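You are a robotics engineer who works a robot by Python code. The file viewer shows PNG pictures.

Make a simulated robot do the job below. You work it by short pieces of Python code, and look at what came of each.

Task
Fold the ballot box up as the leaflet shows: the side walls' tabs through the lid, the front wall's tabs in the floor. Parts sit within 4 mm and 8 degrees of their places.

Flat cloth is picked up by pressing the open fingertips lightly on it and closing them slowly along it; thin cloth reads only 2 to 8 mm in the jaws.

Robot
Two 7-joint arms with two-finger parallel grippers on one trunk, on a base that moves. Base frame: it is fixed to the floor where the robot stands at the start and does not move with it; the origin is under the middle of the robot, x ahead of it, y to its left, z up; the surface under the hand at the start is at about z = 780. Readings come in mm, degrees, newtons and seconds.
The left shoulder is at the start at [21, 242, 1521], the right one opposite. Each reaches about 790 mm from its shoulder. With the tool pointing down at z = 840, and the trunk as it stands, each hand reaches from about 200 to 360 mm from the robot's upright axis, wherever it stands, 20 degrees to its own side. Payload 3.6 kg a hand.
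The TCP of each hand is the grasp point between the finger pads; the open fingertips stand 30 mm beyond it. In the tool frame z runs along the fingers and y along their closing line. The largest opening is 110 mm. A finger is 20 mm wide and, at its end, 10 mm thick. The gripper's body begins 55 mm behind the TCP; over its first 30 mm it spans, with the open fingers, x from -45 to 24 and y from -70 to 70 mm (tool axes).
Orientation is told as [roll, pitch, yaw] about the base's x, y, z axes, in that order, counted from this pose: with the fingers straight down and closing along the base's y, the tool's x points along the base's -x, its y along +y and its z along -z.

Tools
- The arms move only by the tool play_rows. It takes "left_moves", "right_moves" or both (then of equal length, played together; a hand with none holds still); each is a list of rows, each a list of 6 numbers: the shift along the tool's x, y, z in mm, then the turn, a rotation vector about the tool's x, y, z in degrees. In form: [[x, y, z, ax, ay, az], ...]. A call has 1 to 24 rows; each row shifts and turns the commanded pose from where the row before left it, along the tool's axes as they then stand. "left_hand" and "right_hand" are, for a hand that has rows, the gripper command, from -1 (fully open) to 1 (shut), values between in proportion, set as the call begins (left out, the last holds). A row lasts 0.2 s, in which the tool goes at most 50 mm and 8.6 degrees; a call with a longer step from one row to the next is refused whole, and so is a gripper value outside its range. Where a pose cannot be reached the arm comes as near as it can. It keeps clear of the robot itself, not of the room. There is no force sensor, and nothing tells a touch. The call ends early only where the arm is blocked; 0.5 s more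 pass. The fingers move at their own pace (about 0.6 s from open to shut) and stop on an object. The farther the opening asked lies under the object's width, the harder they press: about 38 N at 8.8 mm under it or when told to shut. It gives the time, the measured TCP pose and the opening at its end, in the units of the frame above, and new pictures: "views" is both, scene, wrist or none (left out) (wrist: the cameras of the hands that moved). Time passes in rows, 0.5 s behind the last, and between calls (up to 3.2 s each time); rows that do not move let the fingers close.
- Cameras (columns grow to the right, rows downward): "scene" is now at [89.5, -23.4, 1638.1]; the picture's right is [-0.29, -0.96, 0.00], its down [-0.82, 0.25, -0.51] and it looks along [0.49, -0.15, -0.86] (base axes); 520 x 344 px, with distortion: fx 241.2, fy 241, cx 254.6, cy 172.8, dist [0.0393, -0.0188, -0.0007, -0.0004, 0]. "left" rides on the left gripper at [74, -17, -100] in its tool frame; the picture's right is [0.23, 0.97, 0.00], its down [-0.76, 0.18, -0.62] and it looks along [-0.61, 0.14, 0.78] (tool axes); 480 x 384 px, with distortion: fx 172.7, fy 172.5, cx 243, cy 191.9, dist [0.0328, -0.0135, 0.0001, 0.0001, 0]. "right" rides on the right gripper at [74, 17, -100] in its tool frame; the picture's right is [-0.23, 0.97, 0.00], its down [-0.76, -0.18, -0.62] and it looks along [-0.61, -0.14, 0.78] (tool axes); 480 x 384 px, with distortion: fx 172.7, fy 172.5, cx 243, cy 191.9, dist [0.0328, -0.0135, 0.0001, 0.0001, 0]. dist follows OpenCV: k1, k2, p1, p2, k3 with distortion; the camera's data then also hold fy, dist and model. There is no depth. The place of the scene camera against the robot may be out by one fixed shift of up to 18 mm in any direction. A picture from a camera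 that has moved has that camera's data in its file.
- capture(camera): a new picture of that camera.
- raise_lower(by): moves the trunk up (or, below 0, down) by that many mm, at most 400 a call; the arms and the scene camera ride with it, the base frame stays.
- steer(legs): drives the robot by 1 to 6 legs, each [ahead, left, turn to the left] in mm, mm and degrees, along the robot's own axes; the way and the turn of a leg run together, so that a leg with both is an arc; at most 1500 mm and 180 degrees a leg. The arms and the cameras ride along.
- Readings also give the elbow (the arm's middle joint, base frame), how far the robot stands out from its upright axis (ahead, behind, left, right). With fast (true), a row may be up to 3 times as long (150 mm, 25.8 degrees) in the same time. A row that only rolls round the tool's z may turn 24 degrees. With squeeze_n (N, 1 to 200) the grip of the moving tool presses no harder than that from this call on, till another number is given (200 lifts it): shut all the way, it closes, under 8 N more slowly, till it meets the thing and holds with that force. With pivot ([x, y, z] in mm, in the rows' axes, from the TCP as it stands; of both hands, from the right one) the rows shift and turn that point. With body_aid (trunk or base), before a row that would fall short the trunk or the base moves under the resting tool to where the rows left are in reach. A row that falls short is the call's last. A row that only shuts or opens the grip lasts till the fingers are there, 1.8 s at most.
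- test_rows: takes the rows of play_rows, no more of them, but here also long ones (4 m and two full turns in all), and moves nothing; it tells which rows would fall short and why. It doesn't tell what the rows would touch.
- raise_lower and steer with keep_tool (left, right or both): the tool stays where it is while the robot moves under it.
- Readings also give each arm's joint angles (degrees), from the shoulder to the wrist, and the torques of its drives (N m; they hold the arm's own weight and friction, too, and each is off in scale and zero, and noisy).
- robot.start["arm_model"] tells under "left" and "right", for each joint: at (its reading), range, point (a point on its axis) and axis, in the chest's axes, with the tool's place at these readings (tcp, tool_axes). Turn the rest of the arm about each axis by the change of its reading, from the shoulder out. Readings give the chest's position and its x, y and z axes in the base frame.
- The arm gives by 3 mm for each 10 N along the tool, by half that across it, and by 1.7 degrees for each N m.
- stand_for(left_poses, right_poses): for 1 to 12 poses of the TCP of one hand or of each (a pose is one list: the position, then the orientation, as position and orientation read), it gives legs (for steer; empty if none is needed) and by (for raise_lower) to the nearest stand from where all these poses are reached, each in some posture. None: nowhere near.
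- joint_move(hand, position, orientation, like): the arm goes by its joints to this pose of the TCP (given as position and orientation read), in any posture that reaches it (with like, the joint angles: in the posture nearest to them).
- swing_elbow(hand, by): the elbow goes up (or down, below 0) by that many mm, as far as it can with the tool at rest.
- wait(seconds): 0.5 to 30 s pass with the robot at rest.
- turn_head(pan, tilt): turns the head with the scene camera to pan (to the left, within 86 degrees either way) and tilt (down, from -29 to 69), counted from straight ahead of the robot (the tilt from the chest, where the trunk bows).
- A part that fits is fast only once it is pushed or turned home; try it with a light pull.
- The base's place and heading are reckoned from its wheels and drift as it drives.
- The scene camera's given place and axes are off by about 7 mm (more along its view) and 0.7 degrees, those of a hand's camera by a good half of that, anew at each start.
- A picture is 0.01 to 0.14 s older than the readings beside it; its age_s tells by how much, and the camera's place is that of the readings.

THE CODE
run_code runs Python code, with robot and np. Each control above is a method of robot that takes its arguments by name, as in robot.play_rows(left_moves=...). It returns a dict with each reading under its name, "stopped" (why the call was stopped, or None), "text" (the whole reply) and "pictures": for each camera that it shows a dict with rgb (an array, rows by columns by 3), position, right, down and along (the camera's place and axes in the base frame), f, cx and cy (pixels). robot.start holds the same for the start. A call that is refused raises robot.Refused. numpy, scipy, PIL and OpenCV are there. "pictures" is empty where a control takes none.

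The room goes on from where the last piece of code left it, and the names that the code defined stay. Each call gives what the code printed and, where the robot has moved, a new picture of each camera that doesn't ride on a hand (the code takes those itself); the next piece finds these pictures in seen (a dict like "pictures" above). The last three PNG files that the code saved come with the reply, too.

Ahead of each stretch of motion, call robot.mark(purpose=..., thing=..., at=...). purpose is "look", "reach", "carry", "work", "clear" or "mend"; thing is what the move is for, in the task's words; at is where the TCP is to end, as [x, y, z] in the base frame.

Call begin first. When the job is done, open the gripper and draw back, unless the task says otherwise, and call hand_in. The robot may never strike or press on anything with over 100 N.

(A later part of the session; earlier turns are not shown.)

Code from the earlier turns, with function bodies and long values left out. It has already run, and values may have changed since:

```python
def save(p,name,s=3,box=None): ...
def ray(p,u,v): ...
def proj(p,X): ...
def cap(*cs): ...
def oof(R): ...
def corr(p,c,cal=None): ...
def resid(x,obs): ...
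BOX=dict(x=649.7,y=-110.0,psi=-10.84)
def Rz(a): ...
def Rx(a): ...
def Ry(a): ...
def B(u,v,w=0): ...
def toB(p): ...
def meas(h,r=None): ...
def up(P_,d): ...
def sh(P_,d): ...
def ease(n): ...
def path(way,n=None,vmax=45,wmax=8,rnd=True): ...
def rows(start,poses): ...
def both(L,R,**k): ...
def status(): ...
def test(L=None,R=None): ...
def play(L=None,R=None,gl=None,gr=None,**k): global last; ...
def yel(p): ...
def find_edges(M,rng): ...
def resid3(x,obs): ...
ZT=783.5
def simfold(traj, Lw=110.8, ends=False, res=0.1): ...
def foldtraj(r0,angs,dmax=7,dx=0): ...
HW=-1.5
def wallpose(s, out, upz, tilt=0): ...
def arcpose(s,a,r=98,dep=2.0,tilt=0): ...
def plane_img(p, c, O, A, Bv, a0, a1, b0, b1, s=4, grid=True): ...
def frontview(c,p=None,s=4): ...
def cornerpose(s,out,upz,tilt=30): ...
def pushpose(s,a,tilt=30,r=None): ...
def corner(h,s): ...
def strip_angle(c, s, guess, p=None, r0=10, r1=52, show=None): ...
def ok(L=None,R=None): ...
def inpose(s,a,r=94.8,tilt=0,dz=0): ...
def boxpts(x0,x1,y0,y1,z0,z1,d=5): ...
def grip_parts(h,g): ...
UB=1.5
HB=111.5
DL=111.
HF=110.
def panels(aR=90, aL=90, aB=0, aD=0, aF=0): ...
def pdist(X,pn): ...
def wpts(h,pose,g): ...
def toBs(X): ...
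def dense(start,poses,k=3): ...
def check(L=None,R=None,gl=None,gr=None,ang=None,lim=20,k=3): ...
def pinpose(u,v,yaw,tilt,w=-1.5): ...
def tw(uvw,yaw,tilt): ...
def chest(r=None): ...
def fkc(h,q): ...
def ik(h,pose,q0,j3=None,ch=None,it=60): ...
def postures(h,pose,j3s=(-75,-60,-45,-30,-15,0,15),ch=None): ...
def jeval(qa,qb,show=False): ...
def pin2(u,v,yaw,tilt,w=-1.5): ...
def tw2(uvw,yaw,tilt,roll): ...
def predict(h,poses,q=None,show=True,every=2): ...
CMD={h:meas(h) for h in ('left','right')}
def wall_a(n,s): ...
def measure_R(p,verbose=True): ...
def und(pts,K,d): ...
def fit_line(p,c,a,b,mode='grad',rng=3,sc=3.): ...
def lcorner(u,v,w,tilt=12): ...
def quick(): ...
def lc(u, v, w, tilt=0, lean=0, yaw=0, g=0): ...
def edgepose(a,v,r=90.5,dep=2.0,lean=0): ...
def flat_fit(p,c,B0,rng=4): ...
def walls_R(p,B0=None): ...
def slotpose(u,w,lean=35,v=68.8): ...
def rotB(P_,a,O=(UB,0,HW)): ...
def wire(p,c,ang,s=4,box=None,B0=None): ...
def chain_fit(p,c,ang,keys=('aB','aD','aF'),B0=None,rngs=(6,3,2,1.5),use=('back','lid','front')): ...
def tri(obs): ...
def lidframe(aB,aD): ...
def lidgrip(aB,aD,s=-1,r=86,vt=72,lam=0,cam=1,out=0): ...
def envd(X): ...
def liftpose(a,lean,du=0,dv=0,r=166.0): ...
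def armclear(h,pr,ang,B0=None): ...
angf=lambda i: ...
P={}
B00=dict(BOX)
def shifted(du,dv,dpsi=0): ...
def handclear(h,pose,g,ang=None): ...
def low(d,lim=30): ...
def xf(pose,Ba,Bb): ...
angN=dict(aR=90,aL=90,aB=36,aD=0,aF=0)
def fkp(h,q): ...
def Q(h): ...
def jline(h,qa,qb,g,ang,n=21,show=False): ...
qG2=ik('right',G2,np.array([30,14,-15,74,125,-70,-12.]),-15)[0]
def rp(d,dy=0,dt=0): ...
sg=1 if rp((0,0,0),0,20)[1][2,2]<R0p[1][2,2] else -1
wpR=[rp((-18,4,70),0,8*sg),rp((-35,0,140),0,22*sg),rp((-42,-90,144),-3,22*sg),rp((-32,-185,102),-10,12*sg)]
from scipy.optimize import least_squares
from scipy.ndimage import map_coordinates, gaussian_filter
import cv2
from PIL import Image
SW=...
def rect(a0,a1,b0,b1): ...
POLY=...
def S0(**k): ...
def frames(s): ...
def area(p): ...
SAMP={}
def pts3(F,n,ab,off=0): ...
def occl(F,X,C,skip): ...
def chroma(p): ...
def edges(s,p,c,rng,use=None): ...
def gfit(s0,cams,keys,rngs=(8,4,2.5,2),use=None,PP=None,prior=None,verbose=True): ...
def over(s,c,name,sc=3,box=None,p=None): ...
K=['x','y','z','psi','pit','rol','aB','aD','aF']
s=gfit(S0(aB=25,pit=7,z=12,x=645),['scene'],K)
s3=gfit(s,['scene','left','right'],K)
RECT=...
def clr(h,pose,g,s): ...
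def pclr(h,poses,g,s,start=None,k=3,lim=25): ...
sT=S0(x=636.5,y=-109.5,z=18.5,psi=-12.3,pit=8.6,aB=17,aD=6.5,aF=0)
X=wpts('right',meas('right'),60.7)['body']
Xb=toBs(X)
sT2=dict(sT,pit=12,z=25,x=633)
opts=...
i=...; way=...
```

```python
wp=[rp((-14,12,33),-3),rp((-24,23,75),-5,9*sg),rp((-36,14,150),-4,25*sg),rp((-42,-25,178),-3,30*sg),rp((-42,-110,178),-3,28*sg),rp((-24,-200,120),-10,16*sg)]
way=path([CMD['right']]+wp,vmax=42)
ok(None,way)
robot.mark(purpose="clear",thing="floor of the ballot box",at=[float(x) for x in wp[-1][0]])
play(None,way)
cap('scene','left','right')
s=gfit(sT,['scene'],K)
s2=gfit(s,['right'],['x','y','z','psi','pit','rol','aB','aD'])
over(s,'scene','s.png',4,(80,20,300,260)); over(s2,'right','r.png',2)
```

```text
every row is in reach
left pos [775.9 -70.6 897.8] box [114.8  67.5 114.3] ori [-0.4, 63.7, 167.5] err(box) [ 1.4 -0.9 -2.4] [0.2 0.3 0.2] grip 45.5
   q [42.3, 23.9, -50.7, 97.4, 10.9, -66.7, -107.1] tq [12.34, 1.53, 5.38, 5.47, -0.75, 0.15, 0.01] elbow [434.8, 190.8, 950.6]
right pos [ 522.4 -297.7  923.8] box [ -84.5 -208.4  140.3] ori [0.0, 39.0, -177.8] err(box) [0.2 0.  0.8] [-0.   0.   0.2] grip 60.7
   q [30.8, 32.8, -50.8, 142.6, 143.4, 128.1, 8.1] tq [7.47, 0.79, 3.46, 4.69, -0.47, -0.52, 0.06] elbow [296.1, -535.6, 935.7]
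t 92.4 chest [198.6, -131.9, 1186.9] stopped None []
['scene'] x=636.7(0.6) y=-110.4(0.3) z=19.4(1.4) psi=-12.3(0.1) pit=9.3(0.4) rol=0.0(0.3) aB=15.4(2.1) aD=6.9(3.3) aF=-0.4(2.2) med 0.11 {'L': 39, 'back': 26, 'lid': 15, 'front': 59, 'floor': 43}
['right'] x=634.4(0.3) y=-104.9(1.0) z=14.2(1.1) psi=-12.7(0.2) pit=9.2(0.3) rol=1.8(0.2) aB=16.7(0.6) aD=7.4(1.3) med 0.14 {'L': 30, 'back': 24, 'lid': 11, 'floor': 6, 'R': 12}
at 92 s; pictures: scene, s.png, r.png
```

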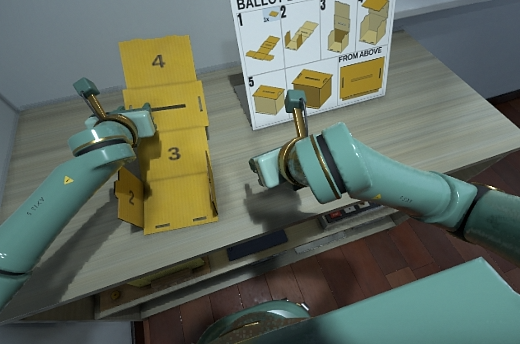

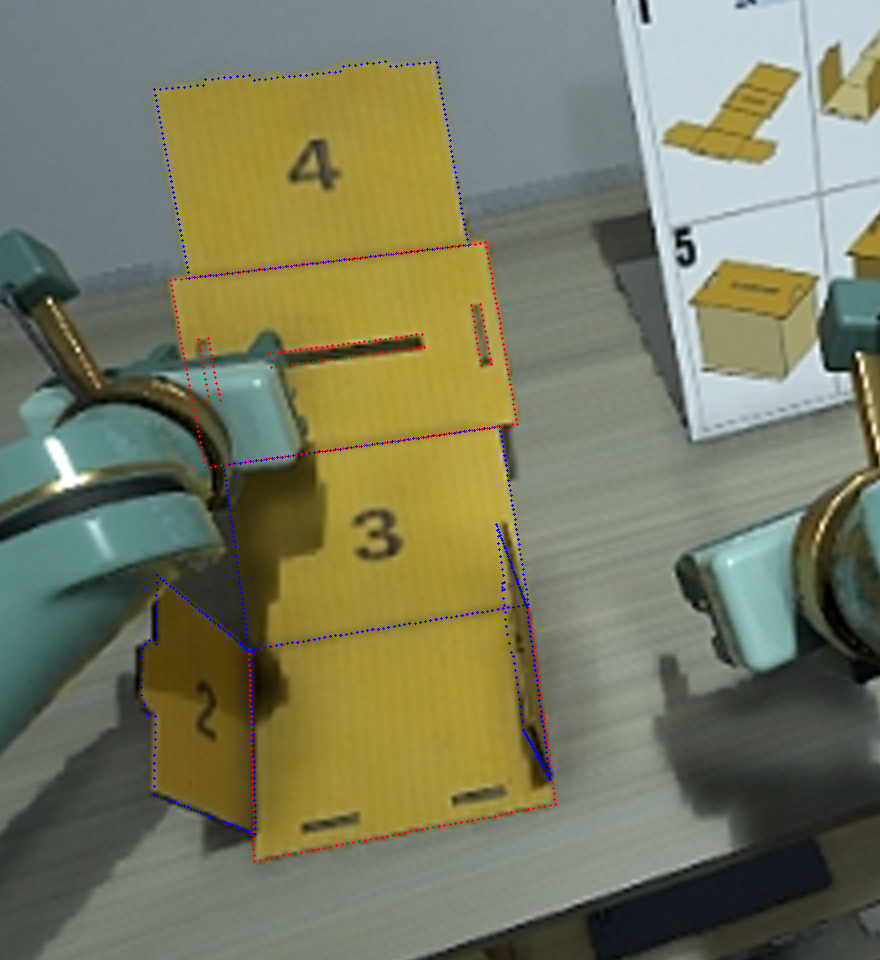

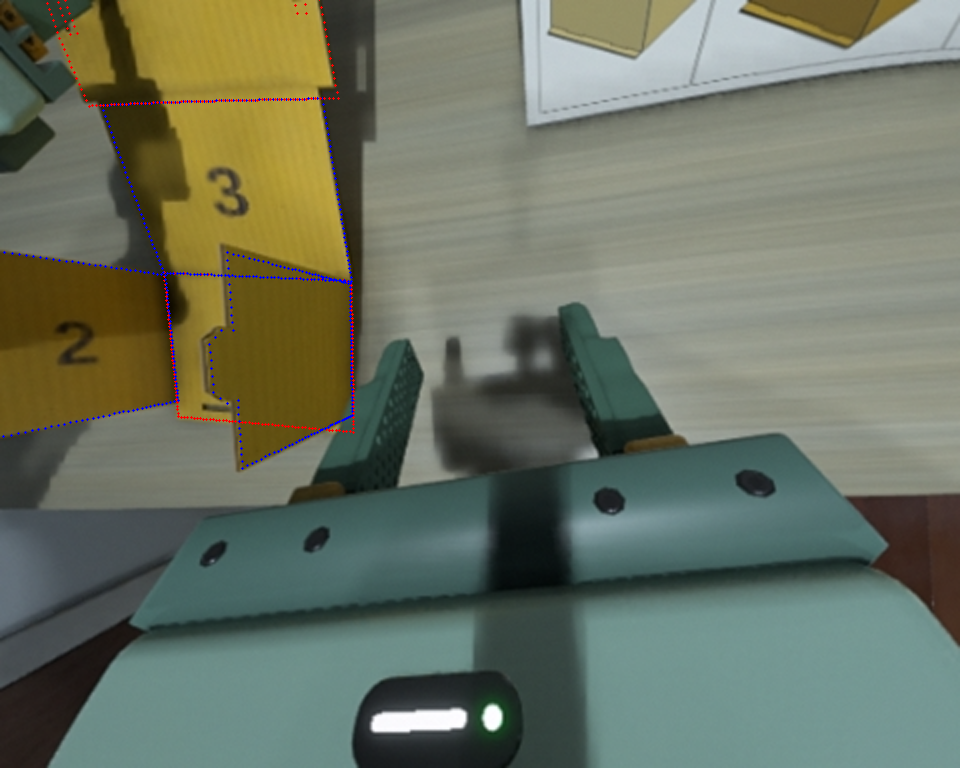

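```python
SH=(-43,-20,-14); B1=shifted(*SH)
Ls=[xf(CMD['left'],B00,shifted(SH[0]*e,SH[1]*e,SH[2]*e)) for e in ease(7)]
pr=predict('left',Ls,show=False); print('elbow y',[round(x[2][1]) for x in pr])
assert max(x[2][1] for x in pr)<222
ok(Ls)
robot.mark(purpose="carry",thing="ballot box",at=[float(x) for x in Ls[-1][0]])
play(Ls)
BOX.update(B1)
cap('scene','left','right')
s=gfit(S0(z=12,pit=6,aB=22,aD=5,x=B1['x']-6),['scene'],K,rngs=(14,8,4,2.5,2))
s2=gfit(s,['right'],['x','y','z','psi','pit','rol','aB','aD'])
over(s,'scene','s.png',4,(80,20,300,260)); over(s2,'right','r.png',2); save(P['left'],'l.png',2)
```

```text
elbow y [196, 199, 202, 205, 208, 210, 211]
every row is in reach
left pos [ 736.  -110.9  898. ] box [ 84.4  19.6 114.5] ori [-0.3, 63.9, 153.7] err(box) [ 0.8  0.7 -2.2] [0.2 0.1 0.3] grip 45.5
   q [43.2, 27.8, -56.7, 103.1, 15.2, -58.5, -114.1] tq [11.89, 2.34, 5.83, 5.18, -0.67, 0.32, -0.01] elbow [434.8, 210.7, 960.3]
right pos [ 522.8 -297.7  923.3] box [ -84.2 -208.3  139.8] ori [0.2, 39.0, -177.8] err(box) [0.6 0.1 0.3] [-0.2 -0.   0.1] grip 60.7
   q [30.8, 32.8, -50.9, 142.5, 143.2, 128.0, 8.1] tq [7.61, 1.08, 3.69, 4.93, -0.42, -0.49, 0.05] elbow [296.1, -535.6, 935.7]
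t 94.4 chest [198.8, -131.8, 1186.9] stopped None []
['scene'] x=591.2(0.4) y=-115.4(0.3) z=20.1(1.0) psi=-26.5(0.1) pit=9.7(0.3) rol=0.2(0.3) aB=14.3(1.4) aD=7.6(2.3) aF=-1.7(2.2) med 0.14 {'L': 37, 'back': 26, 'lid': 16, 'front': 57, 'floor': 43}
['right'] x=586.4(0.3) y=-111.0(0.3) z=15.8(0.3) psi=-27.0(0.2) pit=9.5(0.2) rol=0.9(0.2) aB=16.3(0.5) aD=6.5(0.9) med 0.13 {'L': 28, 'back': 19, 'lid': 32, 'floor': 4, 'R': 2}
at 94 s; pictures: scene, s.png, r.png, l.png
```

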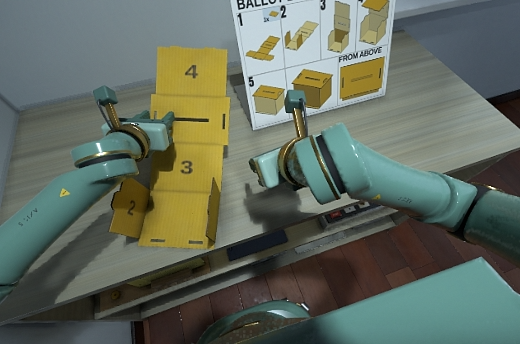

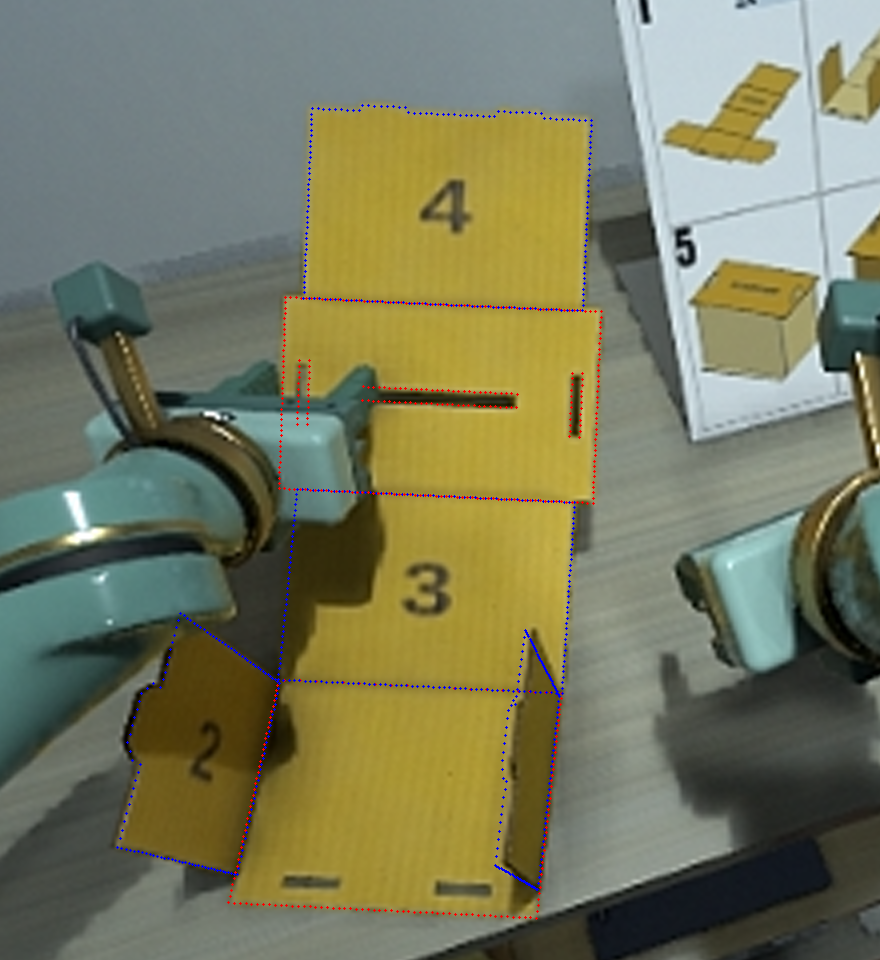

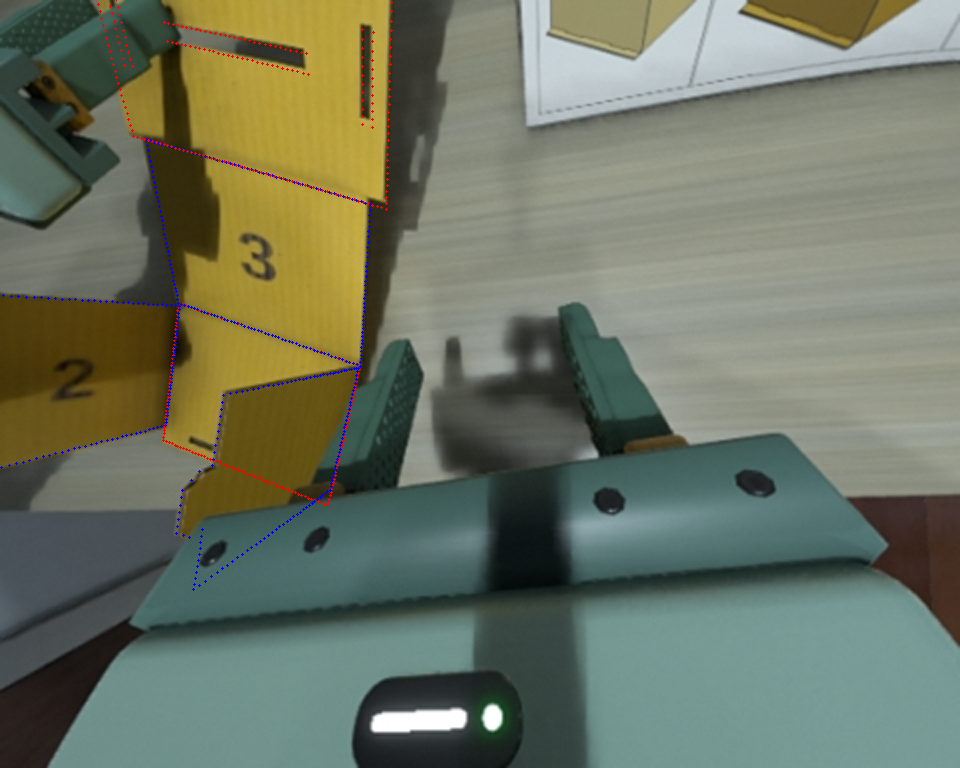

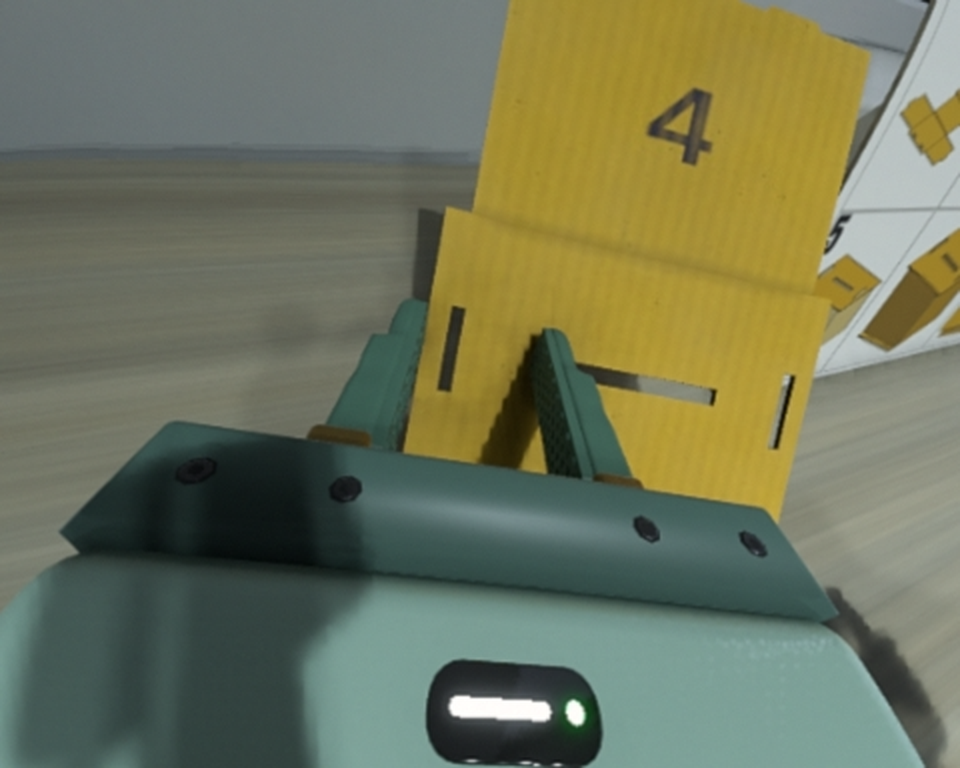

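```python
sA=dict(s)
def lg(s,r=85,vt=72,out=0,dn=0):
    o,d,ev=frames(s)['lid']; n=np.cross(d,ev)
    return (o+r*d-(vt+30+out)*ev+dn*n, np.c_[-d,n,ev])
g=lg(sA); print(np.round(g[0],1),np.round(oof(g[1]),1),np.linalg.det(g[1])); g_=lg(s2); print(np.round(g_[0],1),np.round(oof(g_[1]),1))
print('grip',low(clr('right',g,40,sA),45),low(clr('right',lg(sA,out=45),40,sA),45))
qS=Q('right')
for e,out in [((0,0,0),50),((-30,0,0),50),((-50,0,0),50),((-70,0,0),45),((-30,0,0),70)]:
    G3=lg(sA,out=out); G3=(G3[0]+np.array(e,float),G3[1])
    r=ik('right',G3,qG2,-15); qG=r[0]; w={}
    for t in np.linspace(0,1,21):
        f_=fkp('right',qS+(qG-qS)*t)
        for k,v in clr('right',(f_[0],f_[1]),60.7,sA).items(): w[k]=min(w.get(k,1e9),v)
    print(e,out,np.round(G3[0]),np.round(qG),np.round(r[2]),low(w,60))
for t in np.linspace(0,1,11):
    f_=fkp('right',qS+(qG-qS)*t); print(np.round(f_[0]),np.round(f_[1][:,2],2))
```

```text
[ 703.2 -285.3  892.1] [ 90.2 -31.7 -26.5] 0.9999999999999998
[ 694.8 -281.9  890.5] [ 91.  -32.3 -27.4]
grip {'tips/lid': 18, 'fing/lid': 18, 'tips/front': 24, 'body/leaflet': 25, 'fing/front': 26, 'fing/leaflet': 37} {'tips/lid': 31, 'body/leaflet': 39, 'fing/leaflet': 42, 'tips/front': 42}
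(0, 0, 0) 50 [ 681. -330.  892.] [ 29.  21. -15.  74. 136. -73. -12.] [ 308. -494.  919.] {'tips/front': 13, 'tips/lid': 15, 'fing/front': 28, 'fing/lid': 28, 'fing/leaflet': 33, 'tips/leaflet': 36, 'body/leaflet': 41, 'body/table': 46, 'wrist/table': 55, 'cam/table': 59}
(-30, 0, 0) 50 [ 651. -330.  892.] [ 23.  24. -15.  82. 136. -70. -12.] [ 278. -507.  914.] {'tips/lid': 20, 'tips/front': 28, 'fing/lid': 31, 'fing/front': 41, 'body/table': 46, 'wrist/table': 55, 'fing/leaflet': 59, 'cam/table': 59, 'tips/leaflet': 60}
(-50, 0, 0) 50 [ 631. -330.  892.] [ 19.  27. -15.  87. 137. -68. -12.] [ 258. -515.  912.] {'tips/lid': 30, 'tips/front': 39, 'fing/lid': 41, 'body/table': 46, 'fing/front': 51, 'wrist/table': 55, 'cam/table': 59}
(-70, 0, 0) 45 [ 613. -326.  892.] [ 16.  28. -15.  91. 136. -66. -13.] [ 241. -520.  911.] {'tips/lid': 37, 'body/table': 46, 'fing/lid': 48, 'tips/front': 49, 'wrist/table': 55, 'cam/table': 59}
(-30, 0, 0) 70 [ 642. -348.  892.] [ 22.  28. -15.  82. 140. -71. -13.] [ 269. -521.  918.] {'tips/lid': 31, 'tips/front': 41, 'fing/lid': 44, 'body/table': 46, 'fing/front': 52, 'wrist/table': 55, 'tips/leaflet': 59, 'cam/table': 59}
[ 522. -299.  924.] [ 0.63  0.02 -0.78]
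[ 584. -314.  946.] [ 0.81 -0.02 -0.59]
[ 633. -327.  971.] [ 0.92 -0.02 -0.38]
[ 670. -336.  994.] [ 0.98  0.01 -0.18]
[ 695. -341. 1012.] [ 1.    0.09 -0.  ]
[ 709. -342. 1021.] [0.97 0.21 0.13]
[ 713. -339. 1018.] [0.91 0.35 0.22]
[ 709. -336. 1002.] [0.83 0.51 0.24]
[ 695. -335.  974.] [0.72 0.66 0.2 ]
[ 673. -339.  936.] [0.6  0.8  0.12]
[ 642. -348.  892.] [0.45 0.9  0.  ]
at 94 s; pictures: none, as the robot has not moved
```

```python
G3=lg(sA,out=55); G3=(G3[0]+np.array([-52,2,0.]),G3[1])
qG=ik('right',G3,qG2,-15)[0]; print(np.round(qG))
robot.mark(purpose="reach",thing="lid",at=[float(x) for x in lg(sA)[0]])
r=robot.joint_move(hand='right',position=[float(x) for x in G3[0]],orientation=[float(x) for x in oof(G3[1])],like=[float(x) for x in qG])
last=r; CMD['right']=G3
status()
cap('scene','left','right')
s=gfit(sA,['scene'],K)
s2=gfit(s,['right'],['x','y','z','psi','pit','rol','aB','aD'])
over(s,'scene','s.png',3,(60,20,420,300)); over(s2,'right','r.png',2)
```

```text
[ 19.  27. -15.  87. 137. -68. -12.]
left pos [ 734.  -110.7  898.4] box [112.1  68.5 114.9] ori [-0.3, 63.9, 153.7] err(box) [-1.3  0.1 -1.8] [0.1 0.1 0.3] grip 45.5
   q [43.3, 27.9, -56.7, 103.3, 15.3, -58.6, -114.1] tq [11.58, 1.36, 5.87, 5.13, -0.72, 0.26, 0.01] elbow [434.8, 210.7, 960.3]
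right pos [ 627.4 -332.1  892.3] box [ 114.6 -177.2  108.8] ori [90.2, -31.5, -26.8] err(box) [0.4 0.7 0.3] [-0.   0.2 -0.3] grip 60.7
   q [18.3, 27.2, -14.6, 87.7, 136.8, -67.6, -12.0] tq [10.05, 4.26, 3.48, 6.42, 0.77, 0.39, 0.09] elbow [251.8, -516.2, 911.1]
t 98.6 chest [198.8, -131.7, 1187.0] stopped None []
['scene'] x=590.7(0.4) y=-114.8(0.2) z=21.8(1.0) psi=-26.5(0.1) pit=10.4(0.3) rol=0.1(0.3) aB=13.2(1.3) aD=7.9(2.1) aF=-2.3(1.9) med 0.12 {'L': 39, 'back': 25, 'lid': 14, 'front': 57, 'floor': 44}
['right'] x=599.0(8.4) y=-114.6(8.0) z=23.4(0.8) psi=-28.1(1.1) pit=11.5(21.3) rol=0.3(0.8) aB=14.1(21.3) aD=4.8(0.5) med 0.28 {'back': 27, 'lid': 38, 'front': 51}
at 99 s; pictures: scene, s.png, r.png
```

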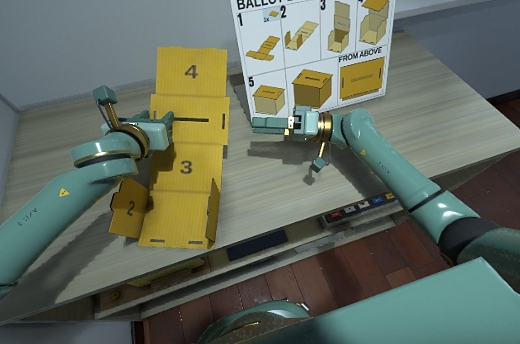

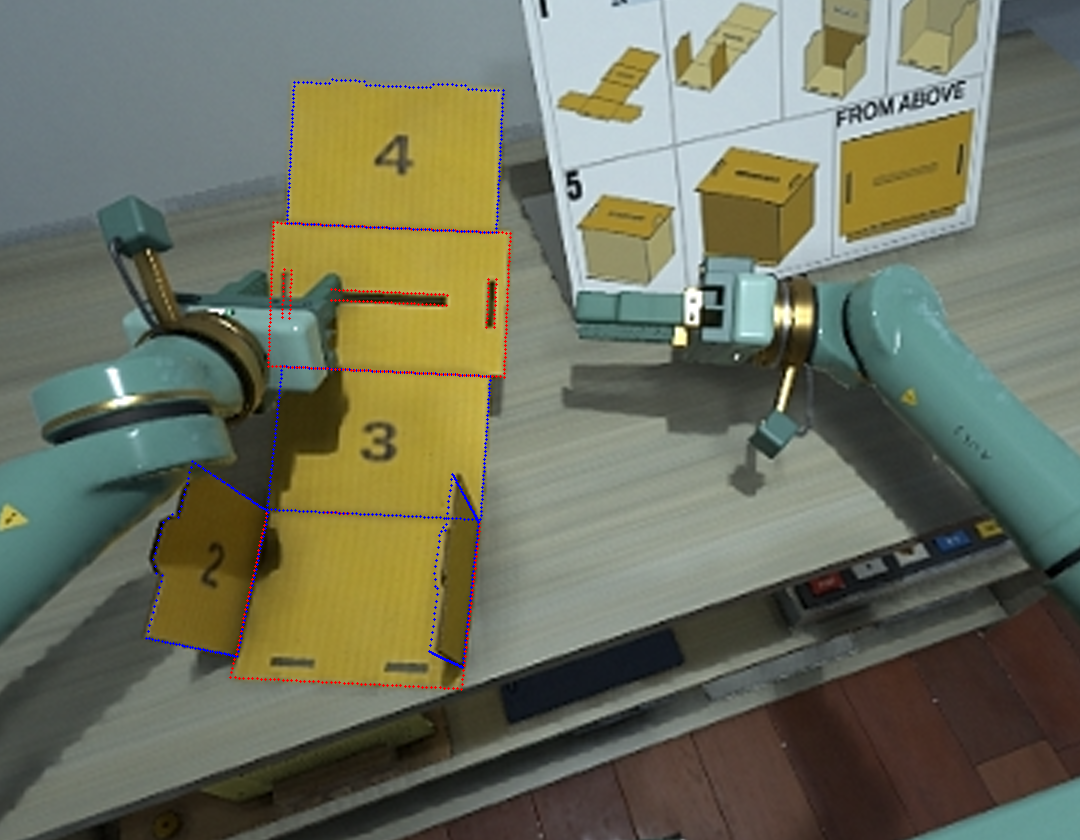

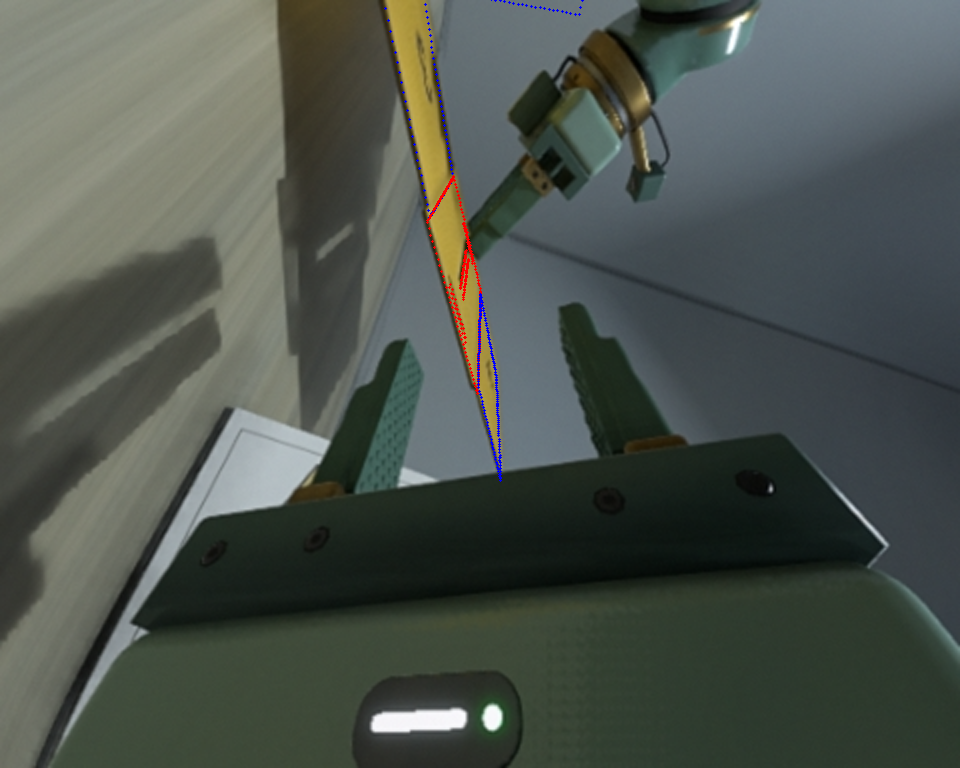

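```python
sj=gfit(s,['scene','right'],K)
for t in (s,s2,sj):
    g=lg(t); print(np.round(g[0],1),np.round(oof(g[1]),1))
gG=lg(sj)
gG=((lg(s)[0]+gG[0])/2,lg(s)[1])
pre=(gG[0]-gG[1][:,2]*42-np.array([12,0,0.]),gG[1])
pre2=(gG[0]-gG[1][:,2]*20,gG[1])
way=path([CMD['right'],pre,pre2,gG],vmax=30)
print(len(way),pclr('right',way,44,s,lim=35))
ok(None,way)
play(None,way,gr=40)
cap('scene','left','right')
s=gfit(s,['scene'],K)
s2=gfit(s,['right'],['x','y','z','psi','rol','aB','aD'],prior=dict(x=4,y=4,z=4,psi=1,rol=1))
save(P['scene'],'s.png',6,(140,70,320,180)); over(s2,'right','r.png',2); save(P['left'],'l.png',3,(180,80,480,300))
```

```text
['scene', 'right'] x=591.1(0.2) y=-114.9(0.2) z=20.7(0.4) psi=-26.5(0.1) pit=10.5(0.2) rol=-0.3(0.1) aB=15.1(0.3) aD=3.4(0.4) aF=0.6(0.3) med 0.14 {'L': 39, 'back': 49, 'lid': 57, 'front': 112, 'floor': 45}
[ 703.2 -284.8  892.9] [ 90.1 -31.5 -26.5]
[ 705.7 -287.6  896.5] [ 90.4 -30.5 -28.3]
[ 703.6 -284.7  893. ] [ 89.6 -29.1 -26.4]
5 {'tips/lid': (19.5, 3.3), 'fing/lid': (20.5, 5.0), 'body/leaflet': (25.2, 5.0), 'tips/front': (25.6, 4.7), 'fing/front': (26.9, 5.0)}
every row is in reach
left pos [ 734.  -110.9  898.3] box [112.2  68.4 114.8] ori [-0.3, 63.9, 153.6] err(box) [-1.2 -0.  -1.9] [0.1 0.1 0.2] grip 45.5
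   q [43.2, 27.9, -56.7, 103.3, 15.3, -58.6, -114.1] tq [12.36, 2.46, 5.61, 4.94, -0.54, 0.24, -0.02] elbow [434.8, 210.7, 960.3]
right pos [ 703.2 -285.   891.1] box [ 161.7 -101.4  107.6] ori [90.5, -31.4, -26.4] err(box) [-0.1 -0.3 -1.9] [0.3 0.1 0.3] grip 42.5
   q [32.9, 17.4, -19.9, 70.3, 133.0, -68.2, -13.8] tq [12.75, 2.0, 3.27, 6.83, 0.74, 0.4, 0.04] elbow [329.1, -472.6, 921.4]
t 100.0 chest [199.0, -131.8, 1187.0] stopped None []
['scene'] x=590.6(0.4) y=-115.0(0.3) z=22.4(1.1) psi=-26.4(0.1) pit=10.5(0.3) rol=0.3(0.3) aB=11.8(1.4) aD=10.3(2.5) aF=-3.6(2.1) med 0.16 {'L': 37, 'back': 27, 'lid': 10, 'front': 55, 'floor': 44}
['right'] x=591.2(3.0) y=-116.9(2.8) z=19.7(1.5) psi=-30.9(1.1) rol=2.0(0.4) aB=15.6(0.8) aD=4.7(0.9) med 0.24 {'back': 7, 'lid': 56, 'front': 32}
at 100 s; pictures: scene, s.png, r.png, l.png
```

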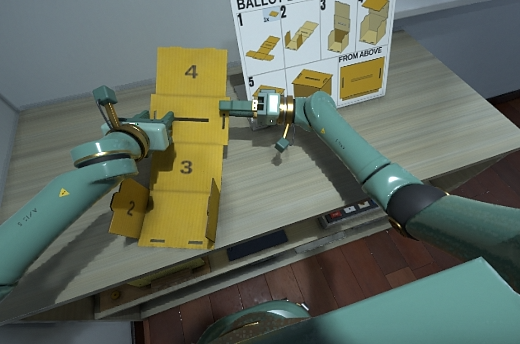

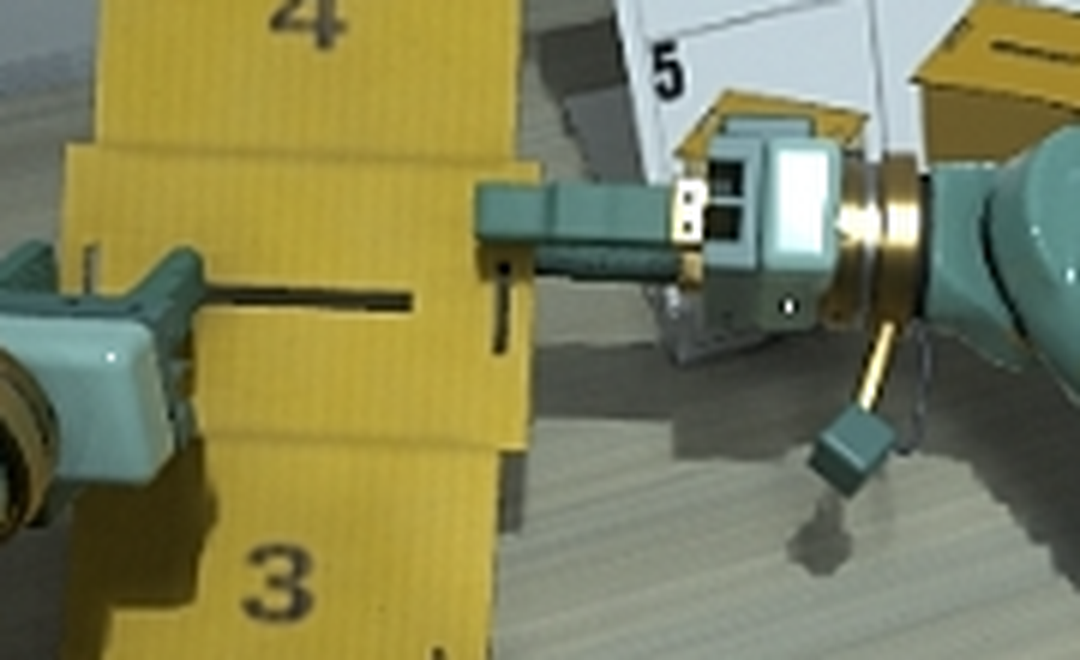

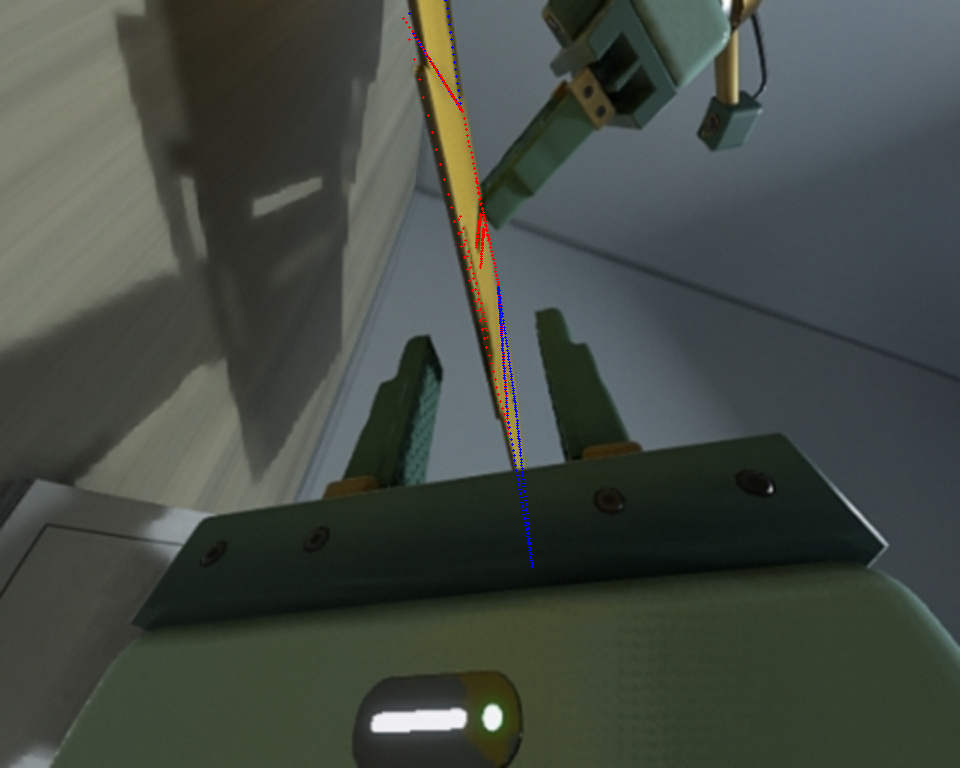

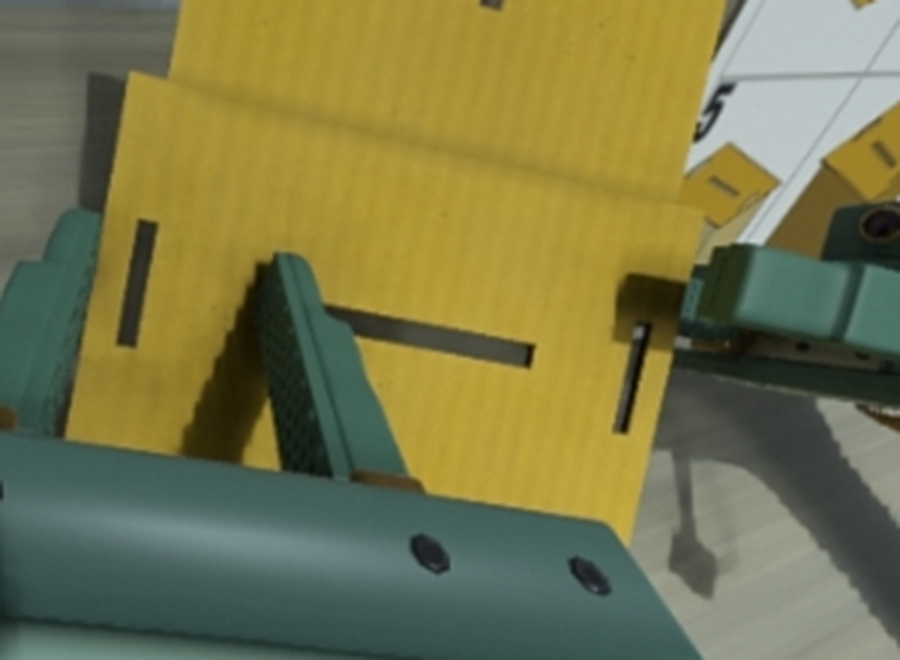

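```python
def totool(h,X):
    m=meas(h); return (np.asarray(X)-m[0])@m[1]
def tray(h,u,v,p=None):
    pc=corr(p or P[h],h); d=np.asarray(ray(pc,u,v),float).ravel()[-3:]; m=meas(h)
    return (np.array(pc['position'])-m[0])@m[1], d@m[1]
im=P['right']['rgb']
a=cv2.resize(im[20:50,195:225],None,fx=14,fy=14,interpolation=cv2.INTER_CUBIC); b=cv2.resize(im[192:222,236:266],None,fx=14,fy=14,interpolation=cv2.INTER_CUBIC)
Image.fromarray(np.hstack([a,b])).save('r.png')
print(ray(corr(P['right'],'right'),209,34))
for uv in [(209.5,33.5),(249.5,207.5)]:
    o,d=tray('right',*uv); print(uv,[np.round(o+d*(z-o[2])/d[2],1) for z in (6,10,14)])
```

```text
[ 0.41942494  0.89499655 -0.15186801]
(209.5, 33.5) [array([84.1,  4.8,  6. ]), array([84.5,  4.3, 10. ]), array([84.9,  3.8, 14. ])]
(249.5, 207.5) [array([-23.6,   0.1,   6. ]), array([-27.3,  -0.5,  10. ]), array([-31. ,  -1.2,  14. ])]
at 100 s; pictures: r.png
```

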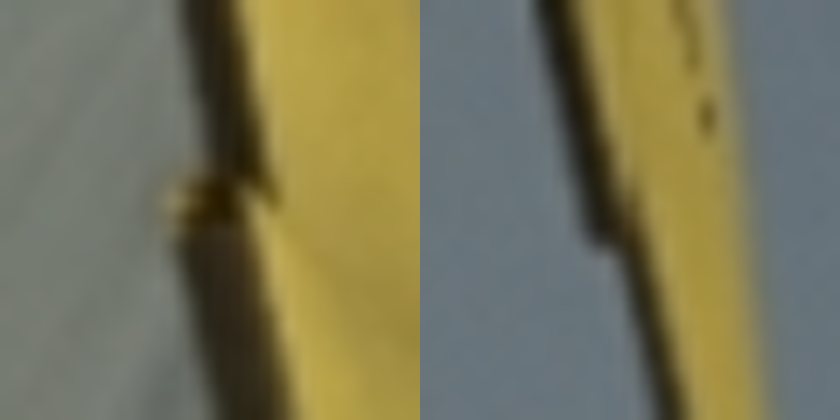

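```python
m=CMD['right']
gC=(m[0]+m[1]@np.array([-0.8,0.6,0]),m[1]@Rz(2.3))
print(np.round(oof(gC[1]),1))
robot.mark(purpose="reach",thing="lid",at=[float(x) for x in gC[0]])
play(None,[gC,gC,gC,gC],gr=-99 if False else 0,squeeze_n=28)
cap('scene','left','right')
save(P['scene'],'s.png',4,(80,20,340,260)); save(P['right'],'r.png',2); save(P['left'],'l.png',2)
```

```text
[ 90.1 -29.2 -26.5]
left pos [ 734.  -110.8  898.5] box [112.2  68.5 115. ] ori [-0.3, 64.0, 153.5] err(box) [-1.3  0.1 -1.7] [ 0.1 -0.   0.1] grip 45.5
   q [43.2, 27.9, -56.7, 103.3, 15.2, -58.5, -114.1] tq [11.41, 1.79, 5.76, 5.35, -0.61, 0.36, 0.06] elbow [434.8, 210.7, 960.3]
right pos [ 703.9 -286.2  891.7] box [ 162.9 -102.1  108.2] ori [90.1, -29.1, -26.5] err(box) [ 0.7 -1.  -2.2] [-0.   0.1 -0. ] grip 2.6
   q [33.0, 17.9, -20.4, 70.7, 133.0, -67.6, -11.5] tq [13.6, 1.45, 3.19, 6.22, 0.8, 0.36, 0.07] elbow [332.3, -475.5, 924.4]
t 101.2 chest [198.8, -131.8, 1187.0] stopped None []
at 101 s; pictures: scene, s.png, r.png, l.png
```

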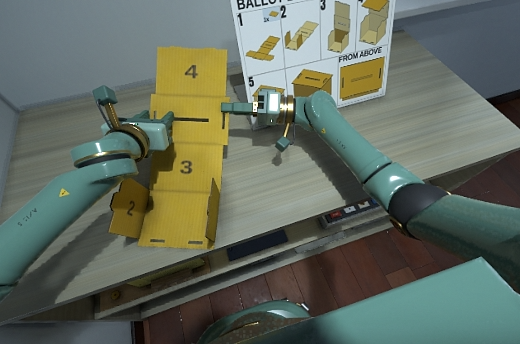

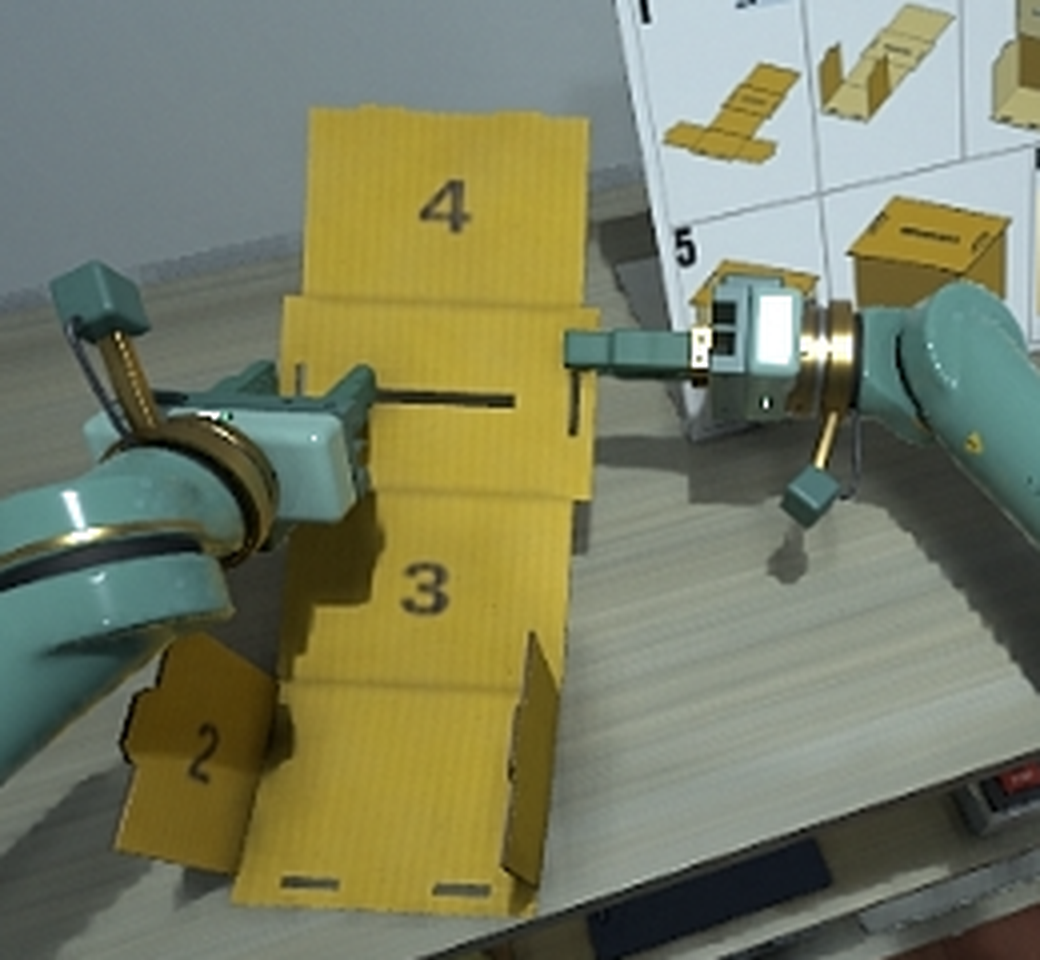

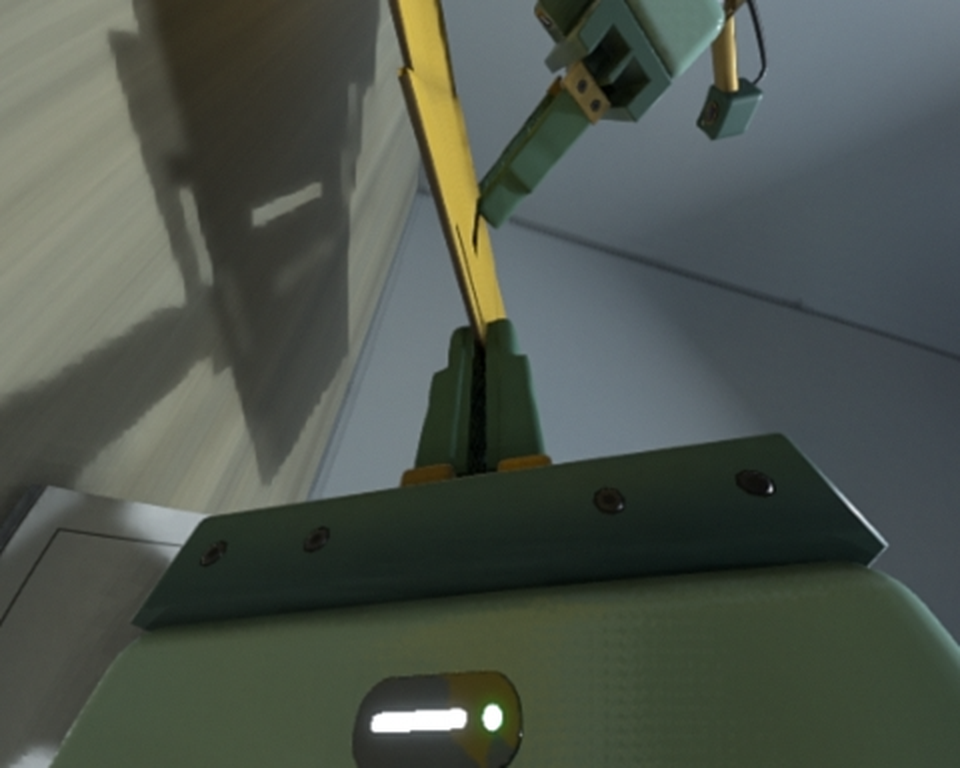

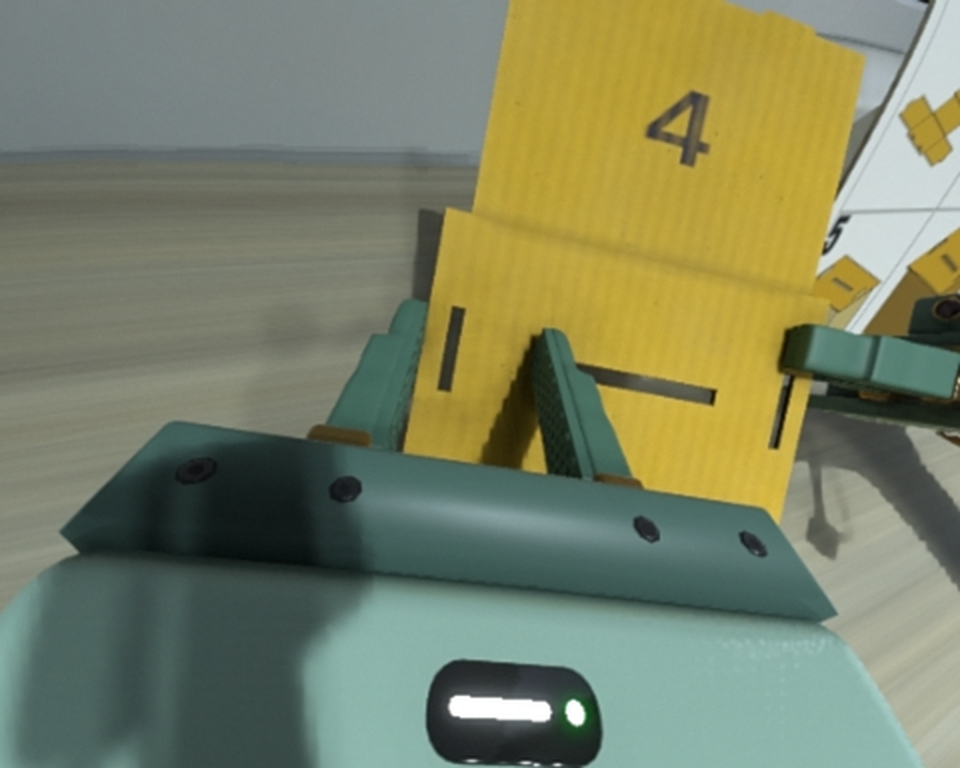

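```python
s=gfit(s,['scene','right'],K); sA=dict(s)
mR=meas('right'); RG=84.8
def lidhinge(m=None):
    m=m or meas('right'); return m[0]+RG*m[1][:,0]+102*m[1][:,2]
Ol=lidhinge(); print('lid hinge by hand',np.round(Ol,1),'by fit',np.round(frames(s)['lid'][0],1))
h=Ol[2]-(ZT+HW); hor=np.sqrt(HB**2-h**2); psi=-26.5; eu=Rz(psi)[:,0]
o=Ol-(hor+UB)*eu; B2=dict(x=float(o[0]),y=float(o[1]),psi=psi); print(B2,'aB flat',np.degrees(np.arcsin(h/HB)))
BOX.update(B2)
p_=pin2(-85,0,0,45,0); print(np.round(toB(p_[0]),1),np.round(Rz(-psi)@p_[1],2),low(clr('left',p_,50,S0(aB=38,aD=-9)),30))
print('now',np.round(toB(CMD['left'][0]),1))
L0=CMD['left']
def Lp(u,v,w,tilt,yaw=0):
    q=pin2(0,0,yaw,tilt,0); return (B(u,v,w),q[1])
for tilt in (40,50):
  for yaw in (0,-10):
    wp=[(L0[0]-L0[1][:,2]*14+np.array([0,0,6.]),L0[1]),Lp(75,52,150,58),Lp(20,5,160,48,yaw/2),Lp(-70,0,110,tilt,yaw),pin2(-122,0,yaw,tilt,16),pin2(-108,0,yaw,tilt,9)]
    way=path([L0]+wp)
    pr=predict('left',way,show=False)
    print('==',tilt,yaw,len(way),len(pr),'elbow',[int(x[2][1]) for x in pr],np.round(pr[-1][0]),np.round(pr[-1][2]))
    print(pclr('left',way,55,sA)); test(way)
```

```text
['scene', 'right'] x=591.1(0.4) y=-114.9(0.2) z=20.5(0.9) psi=-26.6(0.1) pit=10.4(0.3) rol=-0.4(0.1) aB=15.0(0.5) aD=3.4(0.6) aF=1.7(0.6) med 0.18 {'L': 39, 'back': 34, 'lid': 54, 'front': 65, 'floor': 44}
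lid hinge by hand [ 683.  -161.8  850.6] by fit [ 682.8 -160.5  850.7]
{'x': 603.0271484074176, 'y': -121.93198579082997, 'psi': -26.5} aB flat 37.97917300508936
[-99.5   0.   27.9] [[ 0.71 -0.    0.71]
 [-0.   -1.   -0.  ]
 [ 0.71 -0.   -0.71]] {'tips/floor': 0, 'tips/table': 3, 'fing/floor': 12, 'fing/table': 16, 'body/R': 27, 'body/L': 27}
now [113.5  68.3 116.7]
== 40 0 10 10 elbow [219, 220, 208, 189, 203, 217, 236, 258, 274, 268] [ 22.  38. -66. 135.  23. -94. -97.] [332. 268. 931.]
{'tips/lid': (4.8, 0.3), 'tips/floor': (5.3, 10.0), 'tips/table': (11.9, 10.0), 'wrist/L': (16.4, 0.3), 'body/R': (19.1, 10.0), 'fing/lid': (19.4, 0.3), 'fing/floor': (20.9, 10.0), 'body/L': (22.8, 10.0)}
every row is in reach
== 40 -10 10 10 elbow [219, 220, 215, 205, 224, 242, 261, 281, 295, 288] [  23.   42.  -66.  135.   26.  -84. -109.] [338. 288. 947.]
{'tips/floor': (4.7, 10.0), 'tips/lid': (4.8, 0.3), 'tips/table': (11.9, 10.0), 'body/L': (12.6, 10.0), 'wrist/L': (16.4, 0.3), 'fing/lid': (19.4, 0.3), 'fing/floor': (20.2, 10.0)}
every row is in reach
== 50 0 10 10 elbow [219, 219, 208, 191, 213, 236, 258, 278, 291, 284] [ 18.  41. -71. 134.   3. -82. -94.] [316. 285. 937.]
{'tips/lid': (4.8, 0.3), 'tips/floor': (5.2, 10.0), 'tips/table': (11.8, 10.0), 'wrist/L': (16.4, 0.3), 'fing/floor': (19.0, 10.0), 'body/R': (19.3, 7.0), 'fing/lid': (19.5, 0.3), 'fing/table': (23.4, 10.0), 'body/L': (23.5, 7.0)}
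every row is in reach
== 50 -10 10 10 elbow [219, 219, 215, 207, 233, 260, 283, 300, 312, 305] [  18.   46.  -67.  134.    6.  -69. -107.] [315. 306. 953.]
{'tips/floor': (4.6, 10.0), 'tips/lid': (4.8, 0.3), 'tips/table': (11.8, 10.0), 'body/L': (12.9, 7.3), 'wrist/L': (16.4, 0.3), 'fing/floor': (18.3, 10.0), 'fing/lid': (19.5, 0.3), 'fing/table': (23.4, 10.0), 'fing/L': (24.3, 7.3)}
every row is in reach
at 101 s; pictures: scene
```

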